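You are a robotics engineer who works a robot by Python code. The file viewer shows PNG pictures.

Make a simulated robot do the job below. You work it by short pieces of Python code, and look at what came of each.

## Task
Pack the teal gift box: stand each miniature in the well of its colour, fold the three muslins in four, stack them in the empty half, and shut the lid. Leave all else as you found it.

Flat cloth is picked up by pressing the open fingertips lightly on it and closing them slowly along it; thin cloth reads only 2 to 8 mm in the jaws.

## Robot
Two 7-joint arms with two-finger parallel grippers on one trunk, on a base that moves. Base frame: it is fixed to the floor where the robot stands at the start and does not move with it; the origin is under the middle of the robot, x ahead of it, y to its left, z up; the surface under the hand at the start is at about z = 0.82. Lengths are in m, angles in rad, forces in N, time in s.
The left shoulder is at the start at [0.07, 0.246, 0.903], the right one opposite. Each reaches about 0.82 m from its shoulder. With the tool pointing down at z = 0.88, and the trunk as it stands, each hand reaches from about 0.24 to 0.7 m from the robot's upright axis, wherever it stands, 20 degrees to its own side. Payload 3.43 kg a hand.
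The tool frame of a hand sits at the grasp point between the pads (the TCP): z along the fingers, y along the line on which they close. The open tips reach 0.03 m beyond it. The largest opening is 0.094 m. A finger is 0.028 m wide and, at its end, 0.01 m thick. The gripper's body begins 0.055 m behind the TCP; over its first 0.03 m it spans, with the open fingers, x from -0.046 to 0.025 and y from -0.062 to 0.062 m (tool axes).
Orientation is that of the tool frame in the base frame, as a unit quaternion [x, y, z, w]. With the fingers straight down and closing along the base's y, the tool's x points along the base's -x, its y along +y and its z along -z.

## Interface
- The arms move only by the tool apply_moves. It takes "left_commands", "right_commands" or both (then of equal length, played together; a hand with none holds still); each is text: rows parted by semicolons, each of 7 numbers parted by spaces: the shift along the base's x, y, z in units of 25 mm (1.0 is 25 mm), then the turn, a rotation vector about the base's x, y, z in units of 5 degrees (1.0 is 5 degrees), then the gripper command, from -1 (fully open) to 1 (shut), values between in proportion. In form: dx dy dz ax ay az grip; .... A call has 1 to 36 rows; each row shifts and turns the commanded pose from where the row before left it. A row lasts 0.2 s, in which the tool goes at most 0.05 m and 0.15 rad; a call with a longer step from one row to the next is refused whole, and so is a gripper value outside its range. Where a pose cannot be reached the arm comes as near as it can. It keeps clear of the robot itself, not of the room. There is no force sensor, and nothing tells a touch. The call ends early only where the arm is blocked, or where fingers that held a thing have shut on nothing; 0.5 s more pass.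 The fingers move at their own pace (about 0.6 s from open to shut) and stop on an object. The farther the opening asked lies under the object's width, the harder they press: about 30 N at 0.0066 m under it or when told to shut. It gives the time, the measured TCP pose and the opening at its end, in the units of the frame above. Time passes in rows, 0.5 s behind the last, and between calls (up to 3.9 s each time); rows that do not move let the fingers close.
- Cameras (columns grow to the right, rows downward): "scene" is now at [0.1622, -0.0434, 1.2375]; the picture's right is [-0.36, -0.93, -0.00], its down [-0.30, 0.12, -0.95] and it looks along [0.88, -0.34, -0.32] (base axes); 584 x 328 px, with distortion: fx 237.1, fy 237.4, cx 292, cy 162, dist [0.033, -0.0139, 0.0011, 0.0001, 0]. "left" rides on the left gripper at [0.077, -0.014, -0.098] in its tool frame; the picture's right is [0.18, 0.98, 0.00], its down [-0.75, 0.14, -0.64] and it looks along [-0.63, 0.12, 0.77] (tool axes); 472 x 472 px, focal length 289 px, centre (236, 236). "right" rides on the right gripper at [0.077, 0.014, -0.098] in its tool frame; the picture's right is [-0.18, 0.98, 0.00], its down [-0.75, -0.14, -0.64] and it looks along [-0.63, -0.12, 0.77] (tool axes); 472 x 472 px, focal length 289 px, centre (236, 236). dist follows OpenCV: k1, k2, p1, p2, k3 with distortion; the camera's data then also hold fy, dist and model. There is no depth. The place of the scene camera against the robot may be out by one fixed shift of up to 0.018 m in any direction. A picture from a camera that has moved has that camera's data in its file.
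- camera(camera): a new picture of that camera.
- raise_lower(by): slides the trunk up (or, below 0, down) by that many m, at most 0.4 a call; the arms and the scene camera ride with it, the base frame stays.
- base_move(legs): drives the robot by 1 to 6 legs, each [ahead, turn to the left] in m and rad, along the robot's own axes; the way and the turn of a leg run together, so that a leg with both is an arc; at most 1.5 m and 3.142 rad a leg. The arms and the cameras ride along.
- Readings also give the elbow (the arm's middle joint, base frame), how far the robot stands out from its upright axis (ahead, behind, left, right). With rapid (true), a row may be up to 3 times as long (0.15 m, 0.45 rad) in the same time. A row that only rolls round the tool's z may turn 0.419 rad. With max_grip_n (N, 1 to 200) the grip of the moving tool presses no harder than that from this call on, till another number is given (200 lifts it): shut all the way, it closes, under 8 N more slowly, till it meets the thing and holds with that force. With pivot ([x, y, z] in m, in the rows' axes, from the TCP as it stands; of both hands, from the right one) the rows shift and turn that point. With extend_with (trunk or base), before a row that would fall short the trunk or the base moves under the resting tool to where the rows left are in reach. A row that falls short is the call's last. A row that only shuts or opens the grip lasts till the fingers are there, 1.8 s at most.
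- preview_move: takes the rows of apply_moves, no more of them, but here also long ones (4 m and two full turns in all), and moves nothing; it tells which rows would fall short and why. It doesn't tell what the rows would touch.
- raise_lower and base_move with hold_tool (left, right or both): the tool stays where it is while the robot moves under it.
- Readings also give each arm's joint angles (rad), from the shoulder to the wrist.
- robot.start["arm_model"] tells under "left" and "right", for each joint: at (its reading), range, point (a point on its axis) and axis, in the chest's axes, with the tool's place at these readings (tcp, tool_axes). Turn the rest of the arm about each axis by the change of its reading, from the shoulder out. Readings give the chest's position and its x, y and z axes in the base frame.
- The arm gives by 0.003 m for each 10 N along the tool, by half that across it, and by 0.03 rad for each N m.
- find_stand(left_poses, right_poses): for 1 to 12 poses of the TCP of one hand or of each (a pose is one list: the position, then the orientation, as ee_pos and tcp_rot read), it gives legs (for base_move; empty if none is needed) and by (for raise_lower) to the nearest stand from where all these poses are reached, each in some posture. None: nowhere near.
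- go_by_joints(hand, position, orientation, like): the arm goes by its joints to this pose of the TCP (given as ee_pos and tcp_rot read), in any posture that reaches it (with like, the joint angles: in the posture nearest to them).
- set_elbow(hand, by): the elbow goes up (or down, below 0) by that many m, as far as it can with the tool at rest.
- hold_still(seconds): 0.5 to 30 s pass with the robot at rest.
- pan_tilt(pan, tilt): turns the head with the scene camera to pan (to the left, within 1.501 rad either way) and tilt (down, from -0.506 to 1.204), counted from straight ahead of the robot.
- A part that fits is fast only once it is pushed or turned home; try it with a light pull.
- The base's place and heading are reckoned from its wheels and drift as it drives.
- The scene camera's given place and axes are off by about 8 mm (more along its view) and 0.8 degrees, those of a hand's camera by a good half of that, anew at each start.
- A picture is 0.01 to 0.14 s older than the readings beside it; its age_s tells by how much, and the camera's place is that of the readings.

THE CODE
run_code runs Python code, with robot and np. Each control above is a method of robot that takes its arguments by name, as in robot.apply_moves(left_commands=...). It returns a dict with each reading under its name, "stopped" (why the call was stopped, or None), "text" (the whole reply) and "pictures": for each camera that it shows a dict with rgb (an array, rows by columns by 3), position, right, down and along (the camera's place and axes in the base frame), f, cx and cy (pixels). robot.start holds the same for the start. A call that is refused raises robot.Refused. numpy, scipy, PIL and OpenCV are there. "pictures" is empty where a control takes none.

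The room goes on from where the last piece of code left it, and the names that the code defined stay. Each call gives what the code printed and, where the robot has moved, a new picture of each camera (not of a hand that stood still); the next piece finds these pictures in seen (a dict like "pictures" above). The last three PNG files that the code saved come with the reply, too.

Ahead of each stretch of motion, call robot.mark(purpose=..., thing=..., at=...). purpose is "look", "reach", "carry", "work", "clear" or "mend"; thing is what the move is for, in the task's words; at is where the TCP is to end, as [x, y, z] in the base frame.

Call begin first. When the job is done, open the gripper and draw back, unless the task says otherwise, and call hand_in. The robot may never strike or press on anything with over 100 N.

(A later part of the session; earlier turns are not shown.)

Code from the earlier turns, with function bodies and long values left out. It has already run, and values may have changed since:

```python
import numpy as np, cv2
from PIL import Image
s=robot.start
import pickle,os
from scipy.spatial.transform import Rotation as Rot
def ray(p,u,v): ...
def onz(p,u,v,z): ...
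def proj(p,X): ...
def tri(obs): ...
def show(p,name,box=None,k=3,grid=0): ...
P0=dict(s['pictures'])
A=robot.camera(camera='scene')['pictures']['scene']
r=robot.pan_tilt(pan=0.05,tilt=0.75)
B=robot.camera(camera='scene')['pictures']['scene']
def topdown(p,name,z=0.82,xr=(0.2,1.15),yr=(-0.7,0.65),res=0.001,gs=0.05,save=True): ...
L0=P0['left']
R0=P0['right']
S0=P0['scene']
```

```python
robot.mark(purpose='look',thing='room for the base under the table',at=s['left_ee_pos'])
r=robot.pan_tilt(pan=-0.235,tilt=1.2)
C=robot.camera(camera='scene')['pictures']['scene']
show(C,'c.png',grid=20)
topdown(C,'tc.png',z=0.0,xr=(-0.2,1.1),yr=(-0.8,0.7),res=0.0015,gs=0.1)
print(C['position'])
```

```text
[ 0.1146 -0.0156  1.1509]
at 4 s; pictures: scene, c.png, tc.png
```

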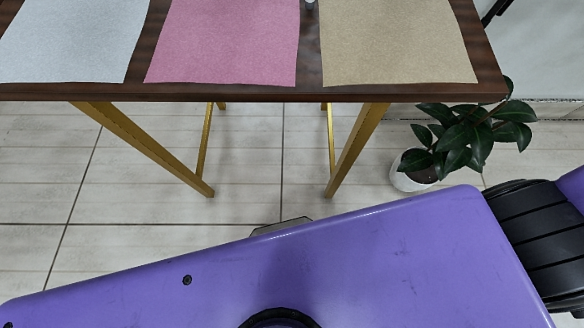

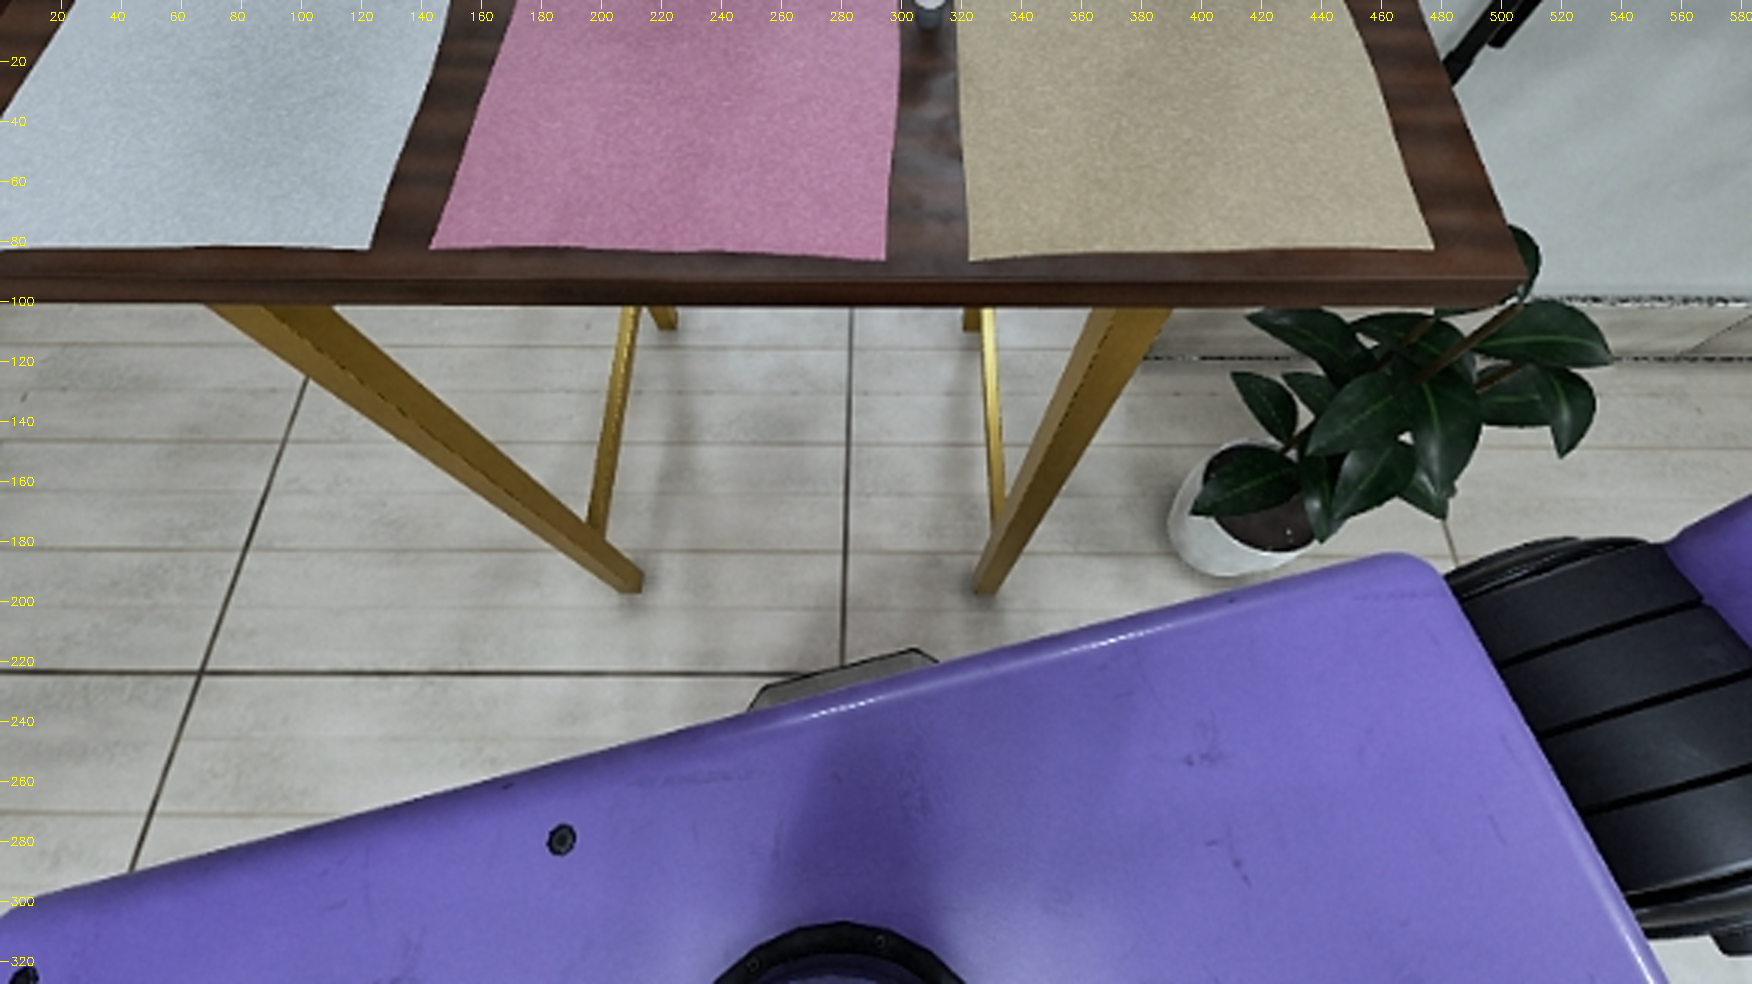

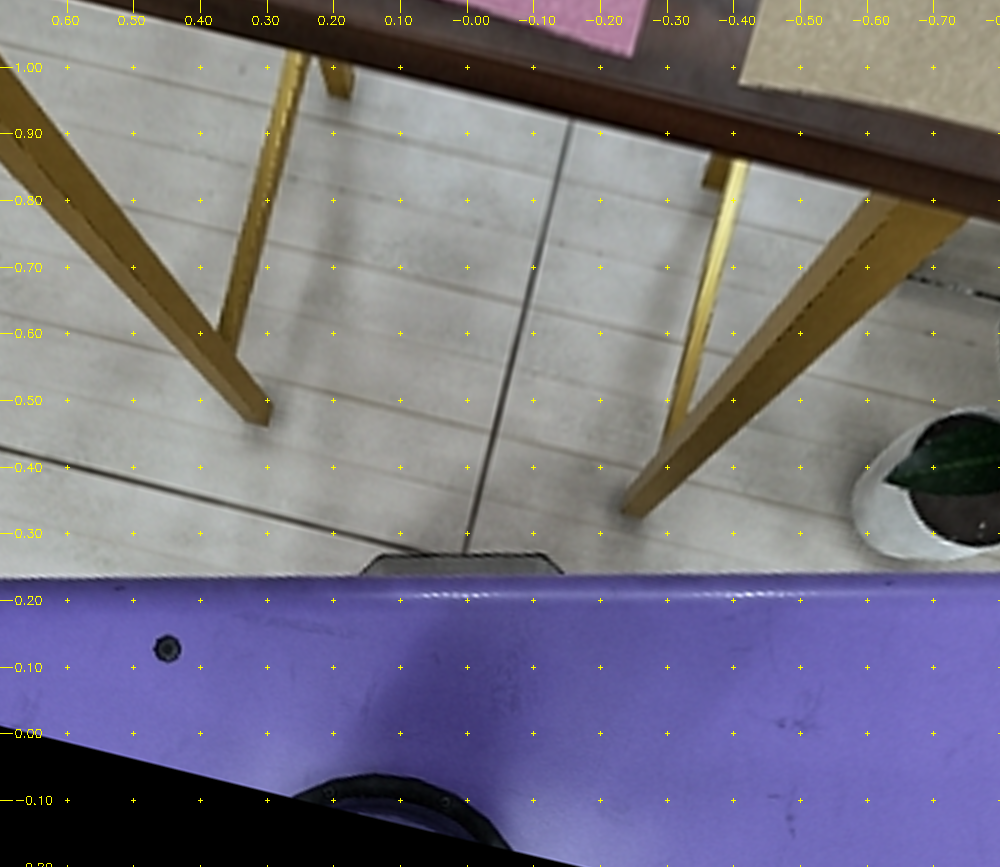

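```python
TH=-0.235
def T(X):
    X=np.array(X,float);c,s_=np.cos(TH),np.sin(TH)
    return np.array([c*X[0]+s_*X[1],-s_*X[0]+c*X[1]]+list(X[2:]))
np.set_printoptions(precision=4,suppress=True,linewidth=160)
def height(p,base,u,v):
    o,d=ray(p,u,v); t=((base[:2]-o[:2])@d[:2])/(d[:2]@d[:2]); return (o+t*d)[2]
fl=onz(A,219.5,122,.82);fr=onz(A,363.3,111,.82)
print('front',T(fl),T(fr),height(A,fl,217,109.5),height(A,fr,365,98.5))
h=.858
print('back',T(onz(A,223,72.5,h)),T(onz(A,344,65,h)))
for n,a,b in [('lid L',(S0,224.3,145),(B,344,11)),('lid R',(S0,342,140.7),(B,509,17.5))]:
    X,e=tri([a,b]);print(n,T(X),e)
def onv(p,u,v,vv):
    o,d=ray(p,u,v);o=T(o);d=T(d);return o+d*(vv-o[1])/d[1]
print('lid by plane',onv(S0,342,140.7,T(fr)[1]),onv(B,509,17.5,T(fr)[1]),onv(B,344,11,T(fl)[1]))
print('table edge',T(onz(C,0,93,.82)),T(onz(C,508,92.5,.82)),T(onz(B,76,170,.82)),T(onz(B,213,72,.82)),T(onz(A,362,66,.82)))
wl={'pink':(235.5,82.7),'green':(256,81.7),'yellow':(276,80.2),'blue':(231.3,94.2),'orange':(247.8,93.2),'purple':(264,92),'black':(280,91),'red':(230,105.2),'teal':(247.5,104),'brown':(264.8,103),'grey':(281.5,101.6)}
for k,v in wl.items(): print(k,T(onz(A,*v,.845)))
print('grey well',tri([(L0,20,187),(R0,335,262.5)]),'black',tri([(L0,20,214.5),(R0,325.7,286)]))
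show(B,'b2.png',box=(155,55,345,135),k=8,grid=10)
show(A,'a3.png',box=(0,55,220,150),k=7,grid=10)
show(L0,'l2.png',box=(0,100,220,270),k=7,grid=10)
```

```text
front [0.6645 0.1156 0.82  ] [ 0.663  -0.2647  0.82  ] 0.8567312895641175 0.8570631730104368
back [0.8606 0.1114 0.858 ] [ 0.8626 -0.2631  0.858 ]
lid L [0.9648 0.1205 1.0351] [0.0033227411661597255, 0.003322741166159694]
lid R [ 0.9057 -0.2671  1.0516] [0.0036547973328092663, 0.003654797332809249]
lid by plane [ 0.8895 -0.2647  1.0537] [ 0.9085 -0.2647  1.0529] [0.8894 0.1156 1.0512]
table edge [0.3672 0.496  0.82  ] [ 0.3679 -0.3464  0.82  ] [0.3739 0.5968 0.82  ] [0.93   0.5851 0.82  ] [ 0.9289 -0.3531  0.82  ]
pink [0.8182 0.0756 0.845 ]
green [0.8166 0.0158 0.845 ]
yellow [ 0.8182 -0.0436  0.845 ]
blue [0.7541 0.0851 0.845 ]
orange [0.7537 0.0402 0.845 ]
purple [ 0.7544 -0.0045  0.845 ]
black [ 0.754  -0.0492  0.845 ]
red [0.6992 0.0862 0.845 ]
teal [0.6991 0.0413 0.845 ]
brown [ 0.698  -0.0036  0.845 ]
grey [ 0.699  -0.0477  0.845 ]
grey well (array([ 0.6647, -0.2175,  0.8463]), [0.00012520798692313266, 0.00012520798692290544]) black (array([ 0.719 , -0.2318,  0.8473]), [0.0007078210487988209, 0.0007078210487990161])
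at 4 s; pictures: b2.png, a3.png, l2.png
```

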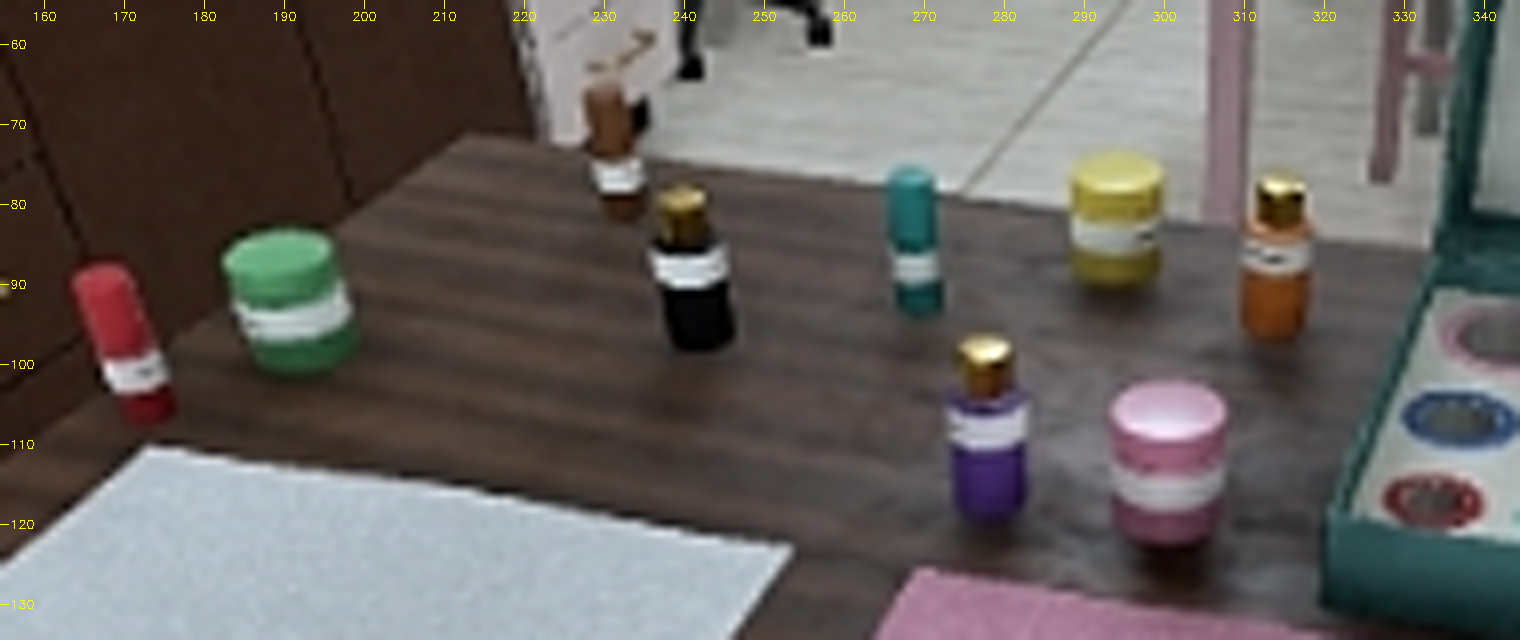

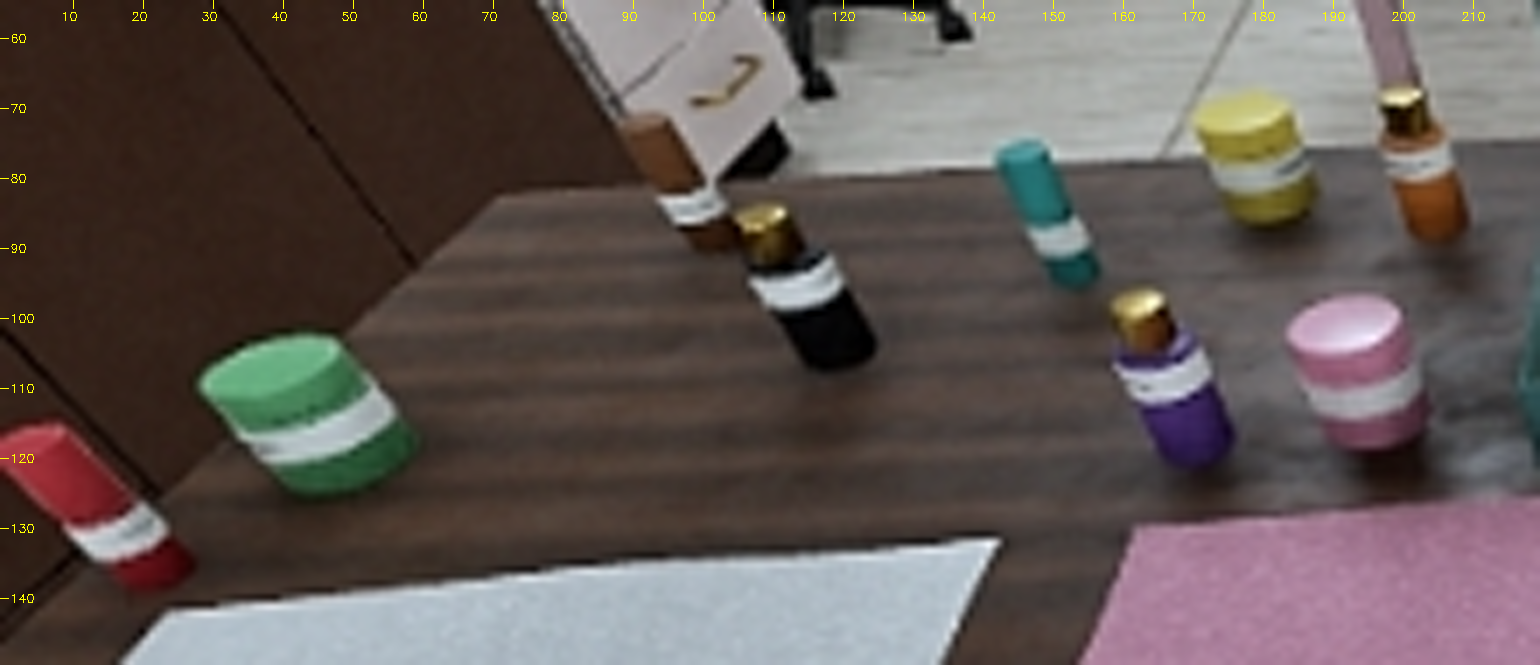

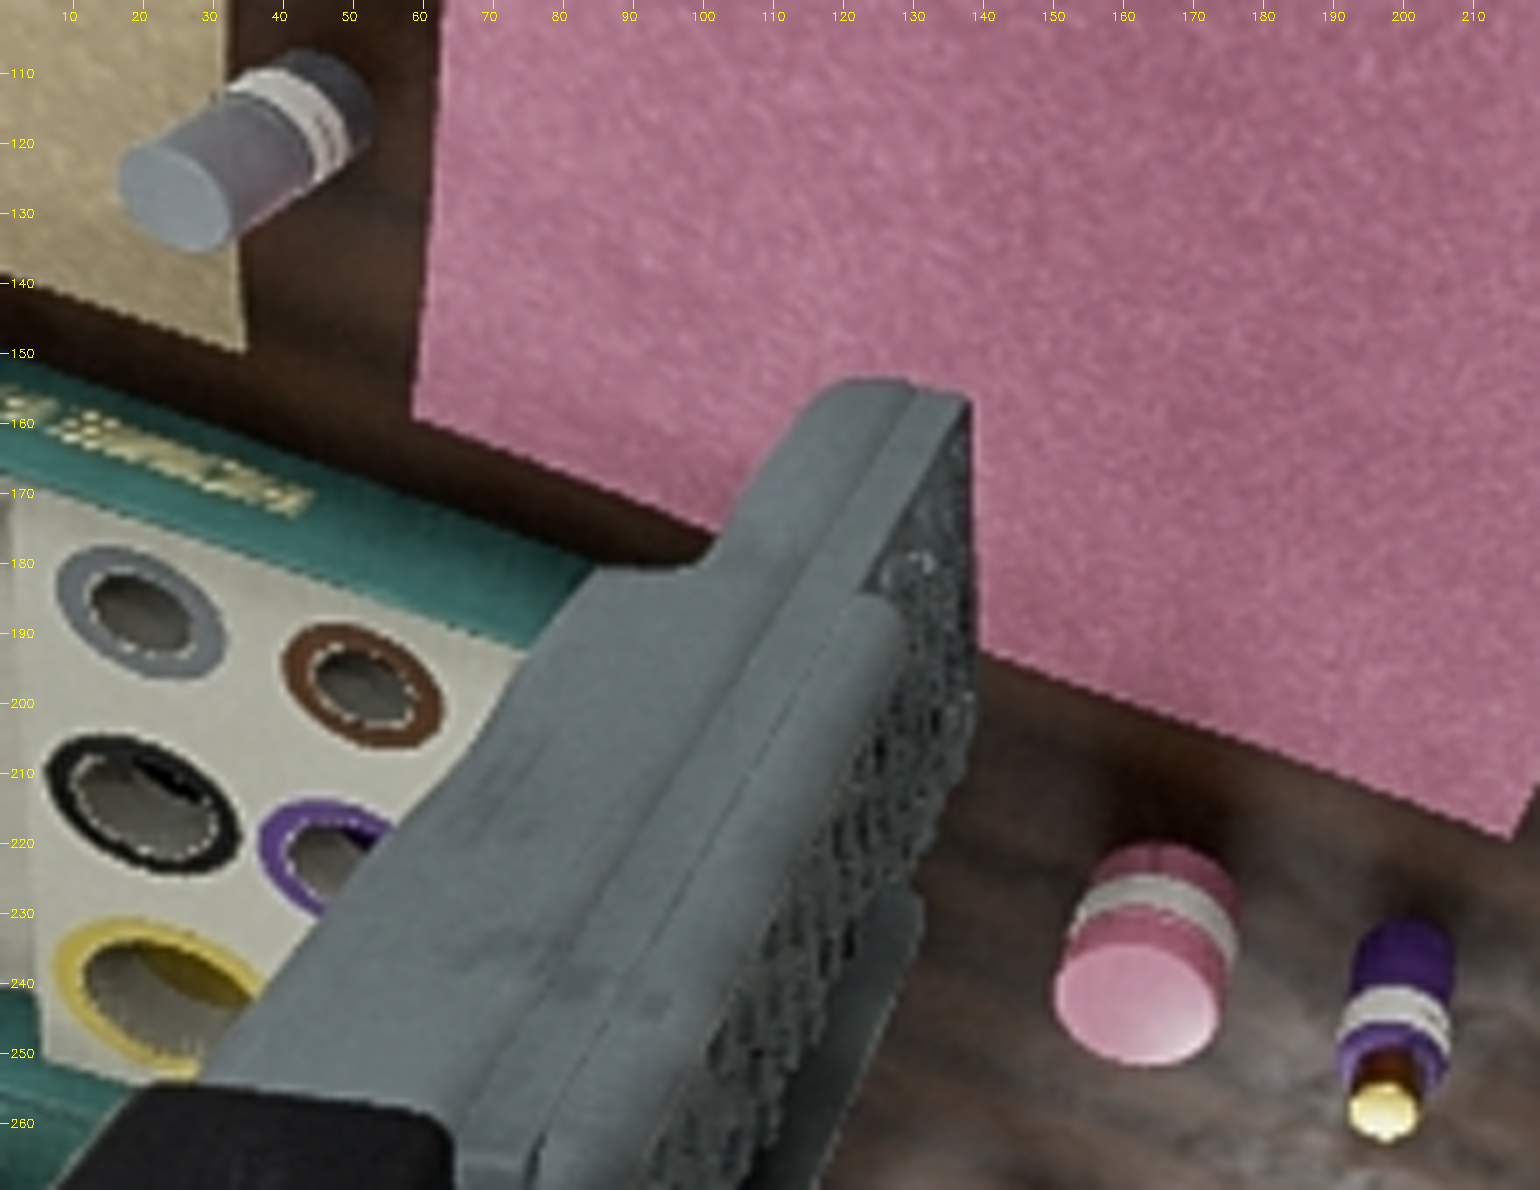

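```python
from scipy.optimize import least_squares
AM=s['arm_model']
def fk(h,q,allp=False):
    m=AM[h];Rm=np.eye(3);t=np.zeros(3);pts=[]
    for i in range(7):
        a=np.array(m['axis'][i]);a=a/np.linalg.norm(a);p=np.array(m['point'][i])
        pts.append(Rm@p+t)
        Ri=Rot.from_rotvec(a*(q[i]-m['at'][i])).as_matrix()
        t=t+Rm@(p-Ri@p);Rm=Rm@Ri
    P=Rm@np.array(m['tcp'])+t;Rt=Rm@np.array(m['tool_axes']).T
    return (P,Rt,np.array(pts)) if allp else (P,Rt)
def Rz(a): return Rot.from_rotvec([0,0,a]).as_matrix()
def Ry(a): return Rot.from_rotvec([0,a,0]).as_matrix()
def Rx(a): return Rot.from_rotvec([a,0,0]).as_matrix()
RD=np.diag([-1.,1,-1])
def ori(yaw,tilt=0,roll=0): return Rz(yaw)@Rx(roll)@Ry(-tilt)@RD
def ik(h,P,Rt,q0=None):
    m=AM[h];rg=np.array(m['range']);q0=np.array(m['at'] if q0 is None else q0,float)
    q0=np.clip(q0,rg[:,0]+.03,rg[:,1]-.03)
    def f(q):
        p,R_=fk(h,q);return np.r_[(p-P),.2*Rot.from_matrix(R_@Rt.T).as_rotvec(),.0005*(q-q0)]
    r=least_squares(f,q0,bounds=(rg[:,0]+.02,rg[:,1]-.02),max_nfev=80)
    return r.x,np.linalg.norm(r.fun[:6])
# miniatures: foot centre from front-bottom pixel + radius
def foot(p,u,v,r):
    X=onz(p,u,v,.82);d=X[:2]-p['position'][:2];X[:2]+=r*d/np.linalg.norm(d);return X
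mini0={'red':(B,173,107.4,.0095,167.3,89),'green':(B,192.5,101.3,.019,189.3,86.3),'brown':(B,232.7,82,.0095,230,66),'black':(B,242,98.5,.0125,239.7,79.3),'teal':(B,269.3,114-20,.0095,268.3,76.7),'yellow':(B,294,90.8,.019,294.2,76.3),'orange':(B,313.6,97.2,.0125,314.7,77.7),'purple':(B,278.2,119.5,.0125,277.7,98.3),'pink':(B,300.2,122.6,.019,300.6,105.7),'blue':(A,356,74.3,.0125,358.3,54.6),'grey':(A,278,141,.0095,276.5,119.3)}
M0={}
for k,(p,u,v,r_,ut,vt) in mini0.items():
    X=foot(p,u,v,r_);M0[k]=X;print(k,T(X),round(height(p,X,ut,vt)-.82,4))
def chk(stand,h,uv,z,yaw,tilt,roll=0,cz=1.065):
    d=Rz(-stand[2])@np.array([uv[0]-stand[0],uv[1]-stand[1],z-cz])
    q,e=ik(h,d,ori(yaw-stand[2],tilt,roll));return q,e
for st in [(.185,.11,-.1),(.185,.11,-.15)]:
  print(st)
  for n,h,uv,z,yaw,tilt,roll in [('wy','left',(.818,-.05),.885,0,.35,0),('wy2','left',(.818,-.05),.885,-.3,.35,0),('wblk','left',(.754,-.055),.90,0,.25,0),('brown','left',T(M0['brown']),.89,0,.25,0),('yel','left',T(M0['yellow']),.88,0,.35,0),('blue','right',T(M0['blue']),.89,0,.5,0),('blue','right',T(M0['blue']),.89,0.4,.5,0)]:
    q,e=chk(st,h,uv,z,yaw,tilt,roll);print(n,q.round(2),round(e,4))
```

```text
red [0.6676 0.5715 0.82  ] 0.0537
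green [0.7245 0.5429 0.82  ] 0.0402
brown [0.8805 0.4785 0.82  ] 0.0527
black [0.7821 0.3965 0.82  ] 0.0575
teal [0.8336 0.3208 0.82  ] 0.054
yellow [0.888  0.2505 0.82  ] 0.0415
orange [0.8568 0.1745 0.82  ] 0.0589
purple [0.7002 0.2443 0.82  ] 0.0588
pink [0.7093 0.1807 0.82  ] 0.0417
blue [ 0.8831 -0.3178  0.82  ] 0.0581
grey [ 0.5807 -0.026   0.82  ] 0.0547
(0.185, 0.11, -0.1)
wy [ 1.76 -0.38  0.96  0.51 -0.76 -1.42  1.36] 0.0
wy2 [ 1.91 -0.38  0.63  0.67 -0.38 -1.17  0.92] 0.0
wblk [ 2.07 -0.38  0.71  0.9  -0.35 -1.29  1.39] 0.0
brown [ 2.15  0.59  0.33  1.05 -0.37 -1.1   0.36] 0.0
yel [ 2.14  0.17  0.38  1.18 -0.44 -0.88  0.77] 0.0
blue [ 1.9   0.56  0.78  0.89 -0.72 -0.94  0.29] 0.0
blue [ 1.8   0.55  0.86  0.69 -0.4  -1.11 -0.31] 0.0
(0.185, 0.11, -0.15)
wy [ 1.94 -0.38  0.56  0.7  -0.37 -1.23  1.29] 0.0
wy2 [ 2.03 -0.38  0.44  0.82 -0.17 -1.05  0.85] 0.0
wblk [ 2.17 -0.38  0.57  1.   -0.2  -1.19  1.33] 0.0
brown [ 2.21  0.71  0.35  1.13 -0.49 -1.11  0.42] 0.0
yel [ 2.16  0.32  0.46  1.26 -0.64 -0.91  0.89] 0.0
blue [ 1.85  0.45  0.79  0.77 -0.65 -0.97  0.24] 0.0
blue [ 1.75  0.4   0.81  0.52 -0.26 -1.16 -0.36] 0.0
at 4 s; pictures: none, as the robot has not moved
```

```python
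def arcs(legs,st=(0,0,0)):
    x,y,h=st
    for d,a in legs:
        if abs(a)<1e-6: x+=d*np.cos(h);y+=d*np.sin(h)
        else: x+=d/a*(np.sin(h+a)-np.sin(h));y+=d/a*(np.cos(h)-np.cos(h+a))
        h+=a
    return np.array([x,y,h])
def Tinv(X):
    X=np.array(X,float);c,s_=np.cos(TH),np.sin(TH)
    return np.array([c*X[0]-s_*X[1],s_*X[0]+c*X[1]]+list(X[2:]))
tg=np.r_[Tinv([.183,.108]),TH-.13]
so=least_squares(lambda p:arcs([(p[0],p[1]),(p[0],p[2])])-tg,[.1,.5,-.8]).x
legs=[[so[0],so[1]],[so[0],so[2]]];print(tg,legs)
for f in np.linspace(0,2,9):
    l=[(so[0]*min(f,1),so[1]*min(f,1)),(so[0]*max(f-1,0),so[2]*max(f-1,0))]
    a=arcs(l);print(T(a[:2]),round(a[2]-TH,2),np.linalg.norm(T(a[:2])-[.375,-.148]).round(3),np.linalg.norm(T(a[:2])-[.385,.396]).round(3))
```

```text
[ 0.2031  0.0624 -0.365 ] [[np.float64(0.11103630919019229), np.float64(0.7761002290106314)], [np.float64(0.11103630919019229), np.float64(-1.1411002290106314)]]
[0. 0.] 0.24 0.403 0.552
[0.0262 0.009 ] 0.43 0.383 0.528
[0.0502 0.023 ] 0.62 0.367 0.501
[0.071  0.0412] 0.82 0.358 0.474
[0.0879 0.0632] 1.01 0.356 0.446
[0.1058 0.0843] 0.73 0.356 0.418
[0.1289 0.0995] 0.44 0.349 0.392
[0.1553 0.1077] 0.16 0.337 0.369
[0.183 0.108] -0.13 0.32 0.352
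at 4 s; pictures: none, as the robot has not moved
```

```python
robot.mark(purpose='reach',thing='stand from which miniatures and gift box are in reach',at=[0.663,-0.032,1.29])
r=robot.raise_lower(by=0.16);print(r['stopped'])
r=robot.base_move(legs=[[0.111,0.776],[0.111,-1.141]]);print(r['text'])
r=robot.pan_tilt(pan=0.13,tilt=0.75)
ST=r
def snap(c):
    r=robot.camera(camera=c);p=r['pictures'][c];return p
D=snap('scene');show(D,'d.png',grid=20)
L1=snap('left');R1=snap('right')
print(robot.camera(camera='left').keys())
```

```text
None
t: 12.3
left_ee_pos: [0.6652, -0.0329, 1.2915]
left_tcp_rot: [0.179, 0.984, 0.0, 0.0]
left_finger_gap: 0.0941
left_joint angles: [2.752, -0.061, 0.586, 0.791, 0.909, -2.628, 1.583]
left_elbow: [0.468, 0.186, 1.32]
right_ee_pos: [0.4484, -0.385, 1.2399]
right_tcp_rot: [0.177, 0.984, 0.002, 0.0]
right_finger_gap: 0.0941
right_joint angles: [2.962, 0.885, 0.84, 1.541, 0.457, -2.829, 1.796]
right_elbow: [0.162, -0.413, 1.256]
trunk travel left (down, up): [-0.643, 0.197]
robot x, y, heading: [0.2079, 0.0618, -0.359]
stands out: [0.51, 0.27, 0.31, 0.53]
chest position: [0.2046, 0.0581, 1.0627]
chest axes: [[0.9366, -0.3504, -0.0002], [0.3504, 0.9366, 0.0004], [0.0001, -0.0005, 1.0]]
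head pan, tilt: [-0.236, 1.199]
dict_keys(['stopped', 'text', 'taken', 'pictures'])
at 14 s; pictures: scene, right, left, d.png
```

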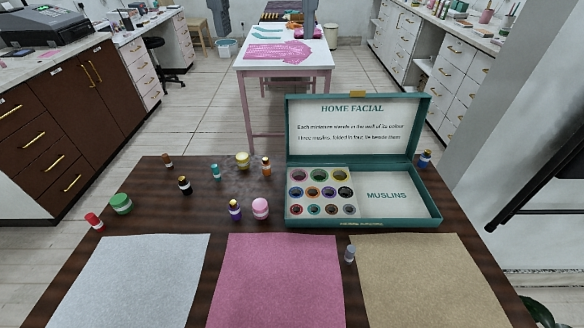

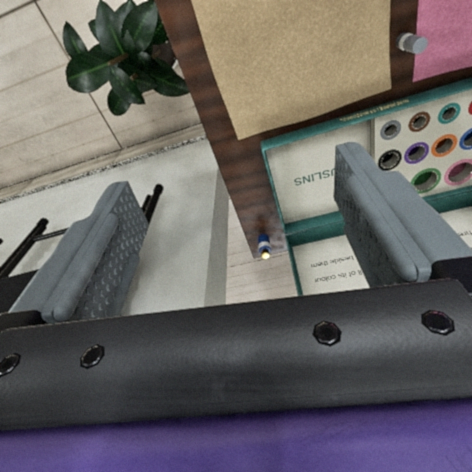

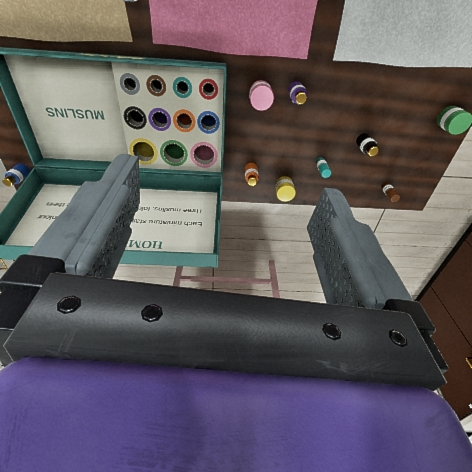

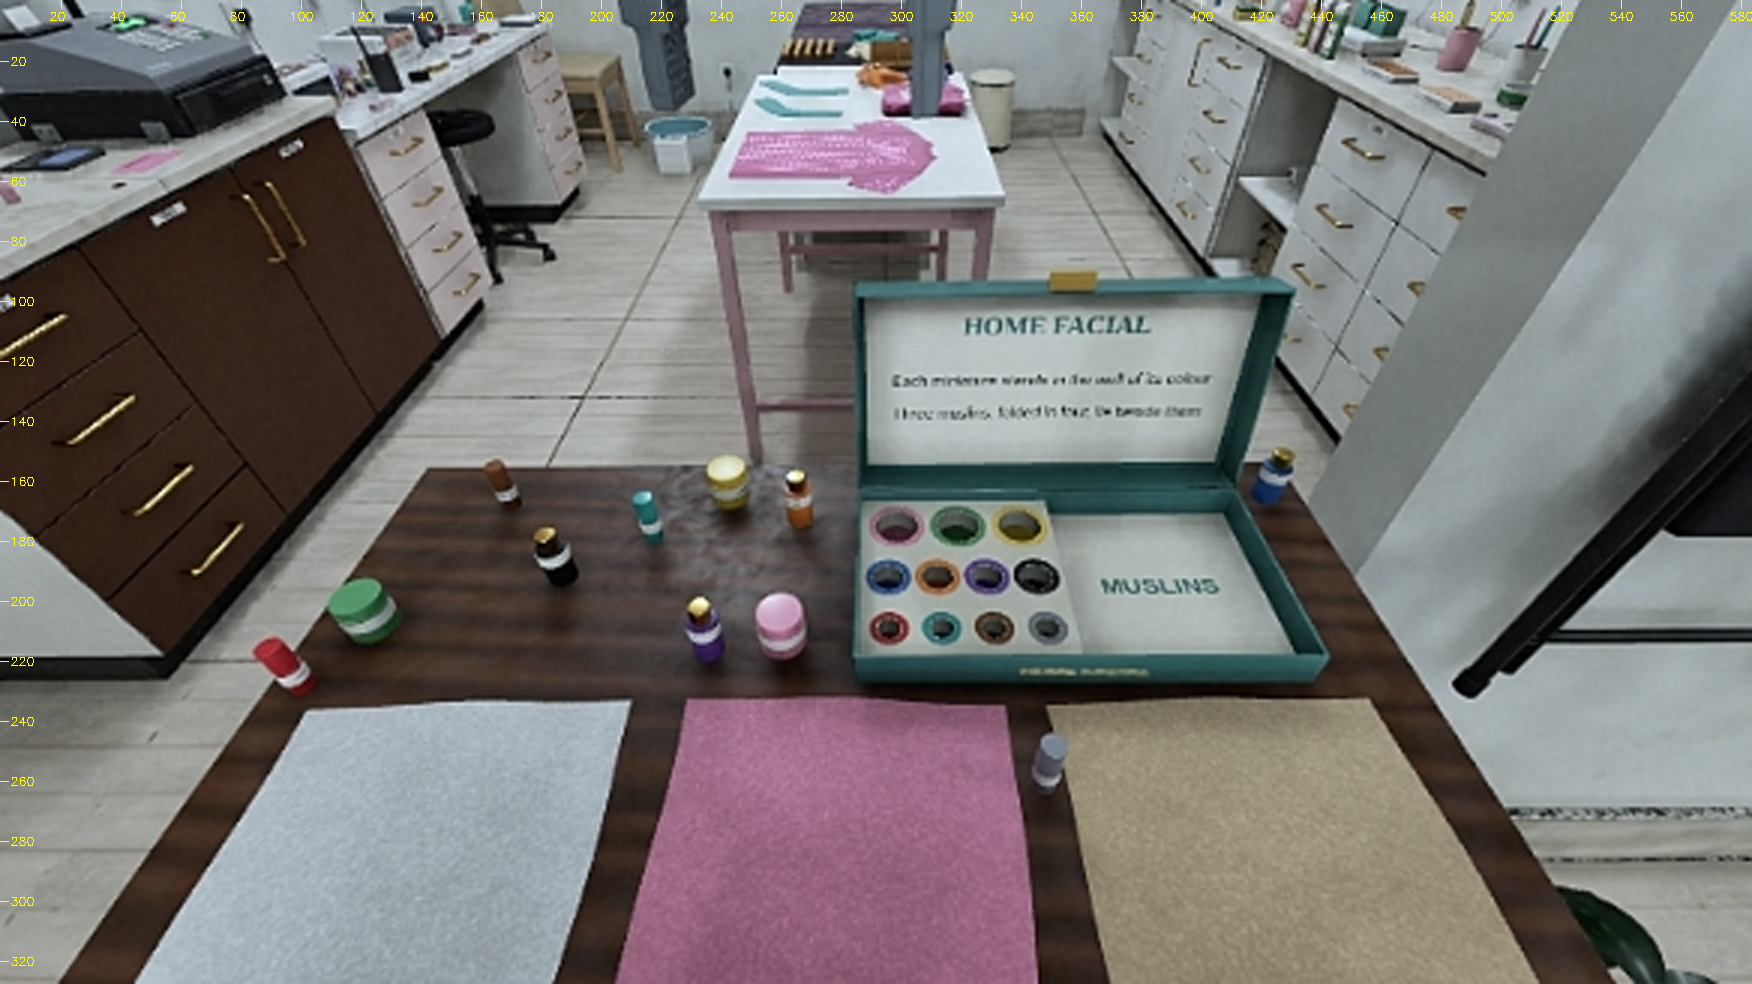

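```python
RT=Rz(TH)   # table frame -> base frame
def pose(r,h):
    return RT.T@np.array(r[h+'_ee_pos']),RT.T@Rot.from_quat(r[h+'_tcp_rot']).as_matrix()
def camR(p):
    M=np.stack([p['right'],p['down'],p['along']],1);U,_,V=np.linalg.svd(M);return U@V
MNT={}
for h,prs in [('left',[(s,L0),(ST,L1)]),('right',[(s,R0),(ST,R1)])]:
    for r_,p in prs:
        P,R_=pose(r_,h);Rc=R_.T@RT.T@camR(p);t=R_.T@(RT.T@p['position']-P);print(h,t,Rc.T.ravel())
def mount(h):
    sg=1 if h=='left' else -1
    t=np.array([.0772,-.0143*sg,-.0977])
    al=np.array([-.6309,.1171*sg,.767]);al/=np.linalg.norm(al)
    ri=np.cross(np.array([0,0,-1.]),al);ri/=np.linalg.norm(ri)
    return t,np.stack([ri,np.cross(al,ri),al],1)
for h in('left','right'): MNT[h]=mount(h);print(MNT[h][1].T.ravel())
def toolcam(h,rgb=None):
    t,Rc=MNT[h];return dict(position=t,right=Rc[:,0],down=Rc[:,1],along=Rc[:,2],f=289.3,cx=236,cy=236,rgb=rgb)
for h,p in(('left',L1),('right',R1)):
    pts=[[x,y*.04705,.03] for y in(-1,1) for x in(.014,-.014)]
    print(h,proj(toolcam(h),pts))
def crop(p,box,k,grid=10):
    show(p,'_t.png',box,k,grid);o=np.array(Image.open('_t.png'));os.remove('_t.png');return o
avgL=((L0['rgb'].astype(float)+L1['rgb'])/2).astype(np.uint8)
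Image.fromarray(np.vstack([np.hstack([crop(L0,(90,140,160,220),8),crop(L0,(290,170,360,250),8)]),np.hstack([crop(L1,(90,140,160,220),8),crop(L1,(290,170,360,250),8)])])).save('fl.png')
Image.fromarray(np.vstack([np.hstack([crop(R0,(90,170,160,250),8),crop(R0,(310,130,380,210),8)]),np.hstack([crop(R1,(90,170,160,250),8),crop(R1,(310,130,380,210),8)])])).save('fr.png')
show(L1,'l1.png',box=(100,50,472,220),k=4,grid=20)
```

```text
left [ 0.0775 -0.0147 -0.0976] [ 0.1846  0.9828 -0.0015 -0.7539  0.1406 -0.6418 -0.6305  0.1196  0.7669]
left [ 0.0775 -0.0147 -0.0975] [ 0.1846  0.9828 -0.0014 -0.7543  0.1408 -0.6413 -0.6301  0.1195  0.7673]
right [ 0.0774  0.0145 -0.098 ] [-0.184   0.9829 -0.0016 -0.7535 -0.1421 -0.6419 -0.6312 -0.1169  0.7668]
right [ 0.0773  0.0141 -0.0979] [-0.1839  0.9829 -0.0014 -0.7536 -0.1419 -0.6419 -0.6311 -0.117   0.7668]
[ 0.1825  0.9832  0.     -0.7541  0.14   -0.6417 -0.6309  0.1171  0.767 ]
[-0.1825  0.9832  0.     -0.7541 -0.14   -0.6417 -0.6309 -0.1171  0.767 ]
left [[141.5682 152.0808]
 [142.8203 202.138 ]
 [333.337  184.7364]
 [313.6789 227.8564]]
right [[138.663  184.7364]
 [158.3211 227.8564]
 [330.4318 152.0808]
 [329.1797 202.138 ]]
at 14 s; pictures: fl.png, fr.png, l1.png
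```

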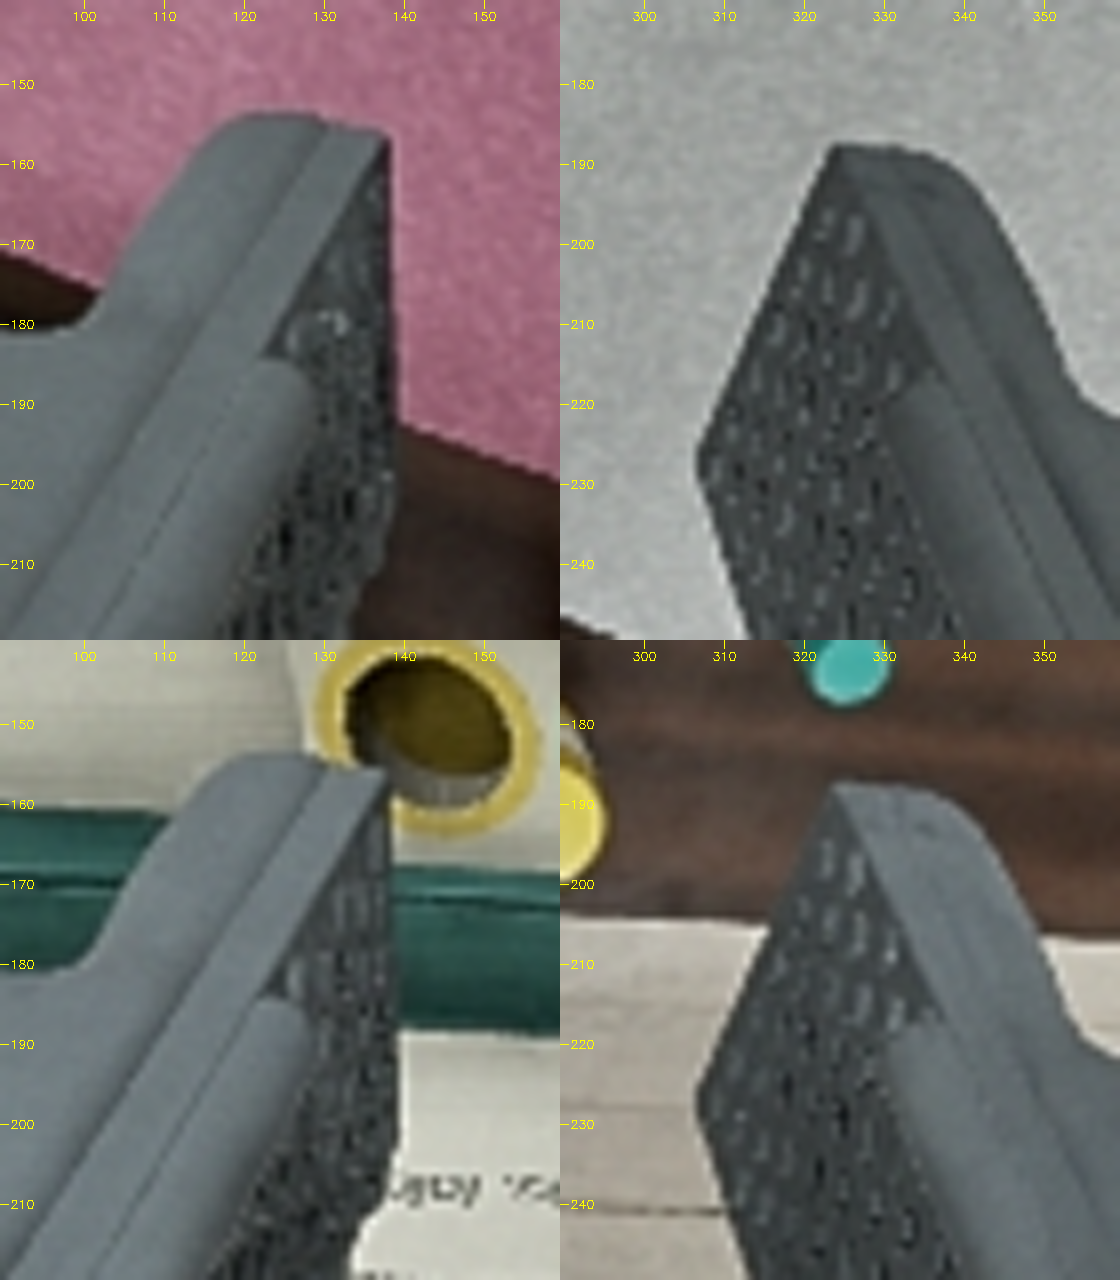

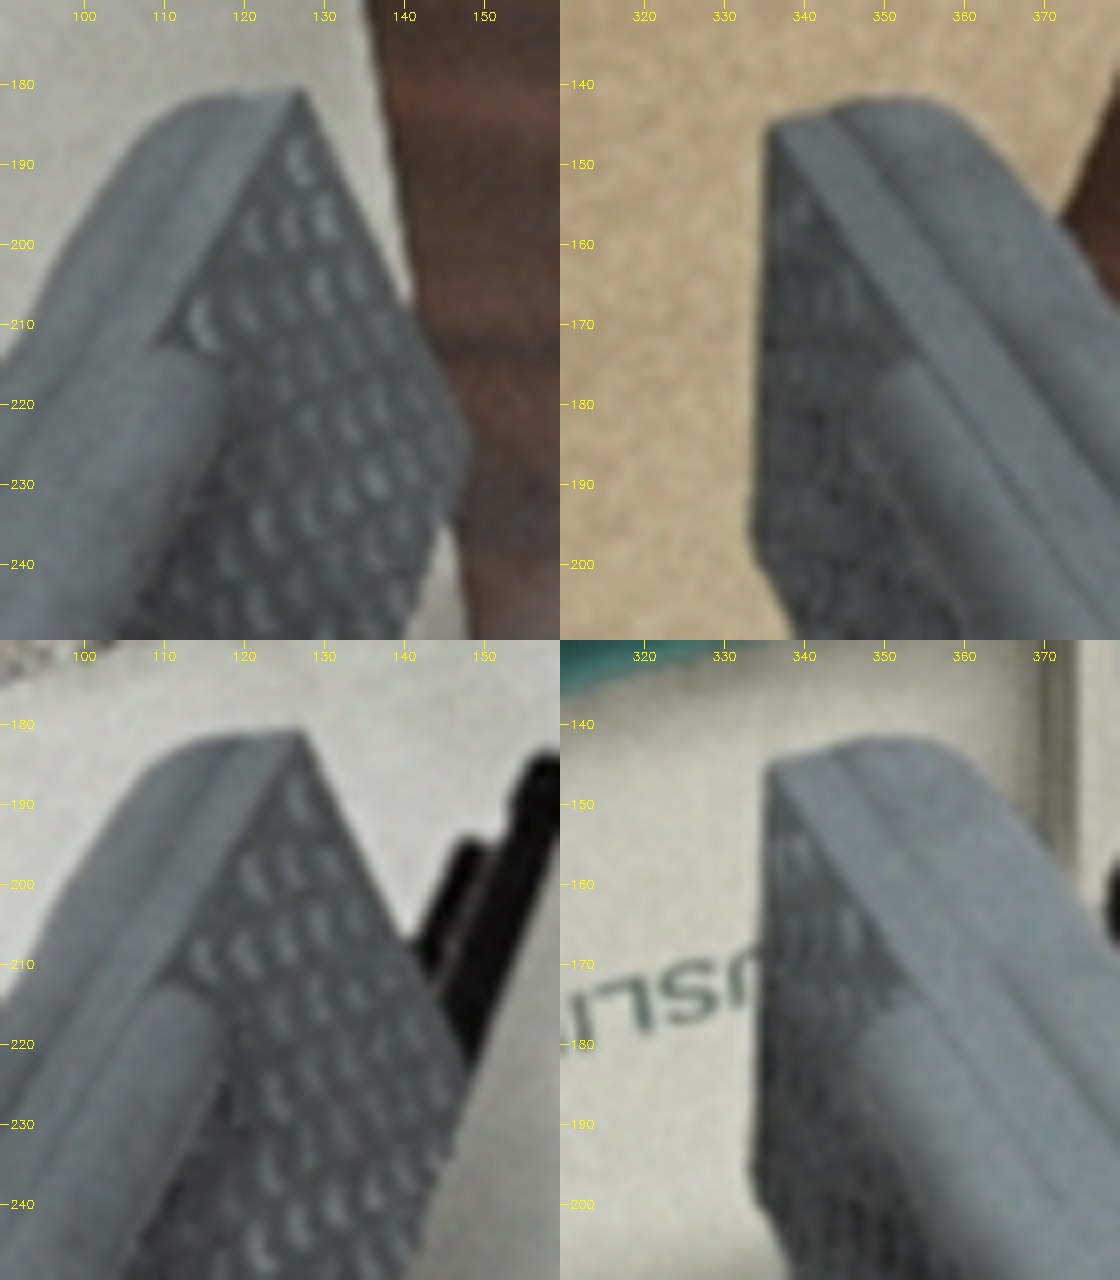

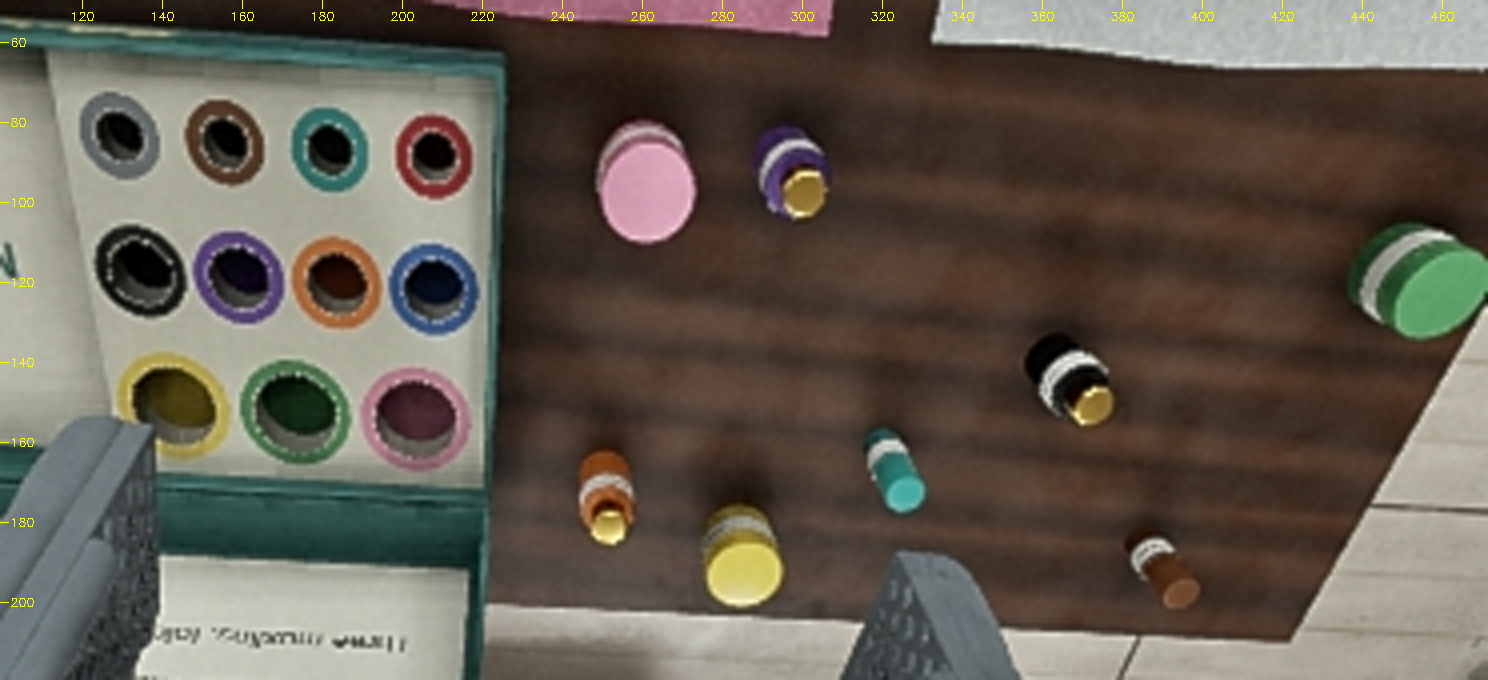

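```python
from scipy.spatial.transform import Slerp
LAST=ST
GR={'left':-1.,'right':-1.}
def g_of(w): return float(np.clip(1-2*w/0.0941,-1,1))
def dense(wps,blend=0.04):
    # wps: list of (P,R,g); polyline with rounded corners
    n=len(wps);Ps=np.array([w[0] for w in wps],float)
    sl=Slerp(np.arange(n),Rot.from_matrix(np.array([w[1] for w in wps])))
    ts=np.linspace(0,n-1,200*(n-1)+1)
    P=np.stack([np.interp(ts,np.arange(n),Ps[:,i]) for i in range(3)],1)
    for i in range(1,n-1):
        a=np.linalg.norm(Ps[i]-Ps[i-1]);b=np.linalg.norm(Ps[i+1]-Ps[i])
        if min(a,b)<1e-5: continue
        bl=wps[i][3] if len(wps[i])>3 else blend
        fa=min(.5,bl/a);fb=min(.5,bl/b)
        if bl<=0: continue
        p0=Ps[i]+(Ps[i-1]-Ps[i])*fa;p2=Ps[i]+(Ps[i+1]-Ps[i])*fb
        m=(ts>=i-fa)&(ts<=i+fb);t=((ts[m]-(i-fa))/(fa+fb))[:,None]
        P[m]=(1-t)**2*p0+2*t*(1-t)*Ps[i]+t*t*p2
    G=np.array([wps[min(n-1,int(np.ceil(t-1e-9)))][2] for t in ts])
    return ts,P,sl(ts),G
def timing(cost,e0=1.5,e1=2.5):
    S=np.r_[0,np.cumsum(cost)];Ltot=S[-1]
    N=max(1,int(np.ceil(Ltot+(e0+e1)/2))) if Ltot>1 else max(1,int(np.ceil(np.sqrt(Ltot)*3)))
    tt=np.linspace(0,N,N*50+1);v=np.minimum(1,np.minimum(tt/e0+.05,(N-tt)/e1+.05));c=np.r_[0,np.cumsum((v[1:]+v[:-1])/2)];c*=Ltot/c[-1]
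    return np.interp(c[::50],S+np.arange(len(S))*1e-12,np.arange(len(S)))
def plan(hw,v=0.04,w=0.12,blend=0.04,start=None):
    Dn={}
    for h,wps in hw.items():
        P,R_=start[h] if start else pose(LAST,h)
        wl_=[(P,R_,GR[h])];g=GR[h]
        for x in wps:
            x=list(x)
            if len(x)<3: x.append(None)
            if x[1] is None: x[1]=wl_[-1][1]
            if x[2] is None: x[2]=g
            g=x[2];wl_.append(tuple(x))
        Dn[h]=dense(wl_,blend)
    cs=[np.maximum(np.linalg.norm(np.diff(d[1],axis=0),axis=1)/v,(d[2][1:]*d[2][:-1].inv()).magnitude()/w) for d in Dn.values()]
    idx=timing(np.max(cs,0)+1e-7);out={}
    for h,(ts,P,Rs,G) in Dn.items():
        t=np.interp(idx,np.arange(len(ts)),ts);t[-1]=ts[-1];t[0]=0
        Pp=np.stack([np.interp(t,ts,P[:,i]) for i in range(3)],1);Rr=Slerp(ts,Rs)(t)
        Gg=G[np.minimum(len(G)-1,np.round(idx).astype(int))];Gg[-1]=G[-1]
        out[h]=[np.r_[RT@(Pp[i+1]-Pp[i])/.025,RT@(Rr[i+1]*Rr[i].inv()).as_rotvec()/np.radians(5),Gg[i+1]] for i in range(len(t)-1)]
    return out
def txt(rows): return '; '.join(' '.join('%.4f'%x for x in r_) for r_ in rows)
def yt(R_):
    z=R_[:,2];y=R_[:,1];yaw=np.arctan2(-y[0],y[1]);return np.array([yaw,np.arctan2(z@[np.cos(yaw),np.sin(yaw),0],-z[2]),np.arcsin(y[2])])
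def rep(r,hs):
    for h in hs:
        P,R_=pose(r,h);print(' ',h,P,'yaw/tilt/roll',yt(R_).round(3),'gap',r[h+'_finger_gap'],'q',np.round(r[h+'_joint angles'],2),'elb',T(r[h+'_elbow']).round(2))
def send(rows,quiet=False,**kw):
    global LAST
    n=len(next(iter(rows.values())))
    for a in range(0,n,36):
        r=robot.apply_moves(**{h+'_commands':txt(v[a:a+36]) for h,v in rows.items()},**kw);LAST=r
        if r['stopped']: print('STOPPED',r['stopped']);break
    for h in rows: GR[h]=rows[h][-1][6]
    if not quiet: print('t',r['t'],'rows',n);rep(r,rows)
    return r
def prev(rows):
    r=robot.preview_move(**{h+'_commands':txt(v[:36]) for h,v in rows.items()});return r['text']
def go(h,wps,v=0.04,w=0.12,blend=0.04,tail=None,**kw):
    rows=plan({h:wps},v,w,blend)
    if tail is not None:
        for g in tail: rows[h].append(np.r_[np.zeros(6),g])
    return send(rows,**kw)
def mark(purpose,thing,at): robot.mark(purpose=purpose,thing=thing,at=[float(x) for x in Tinv(at)])
VIEWS=[]
def view(h,tag=''):
    p=snap(h);p['hand']=h;p['tag']=tag;p['pose']=pose(LAST,h);p['gap']=LAST[h+'_finger_gap'];VIEWS.append(p);return p
for h,p in(('left',L1),('right',R1)): p['hand']=h;p['tag']='stand';p['pose']=pose(ST,h);p['gap']=.0941;VIEWS.append(p)
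rows=plan({'left':[([.715,.125,1.07],ori(-.1,0.04),-1)]});print(prev(rows))
mark('reach','pink miniature jar',[.703,.175,.877])
r=send(rows);L2=view('left','in1')
show(L2,'l2.png',box=(0,0,472,280),k=3,grid=20)
```

```text
every row is in reach
t 15.7 rows 8
  left [0.7153 0.125  1.0707] yaw/tilt/roll [-0.103  0.036  0.   ] gap 0.0941 q [ 2.68  0.02  0.5   1.41  0.2  -1.55  0.98] elb [0.43 0.31 1.31]
at 16 s; pictures: scene, left, l2.png
```

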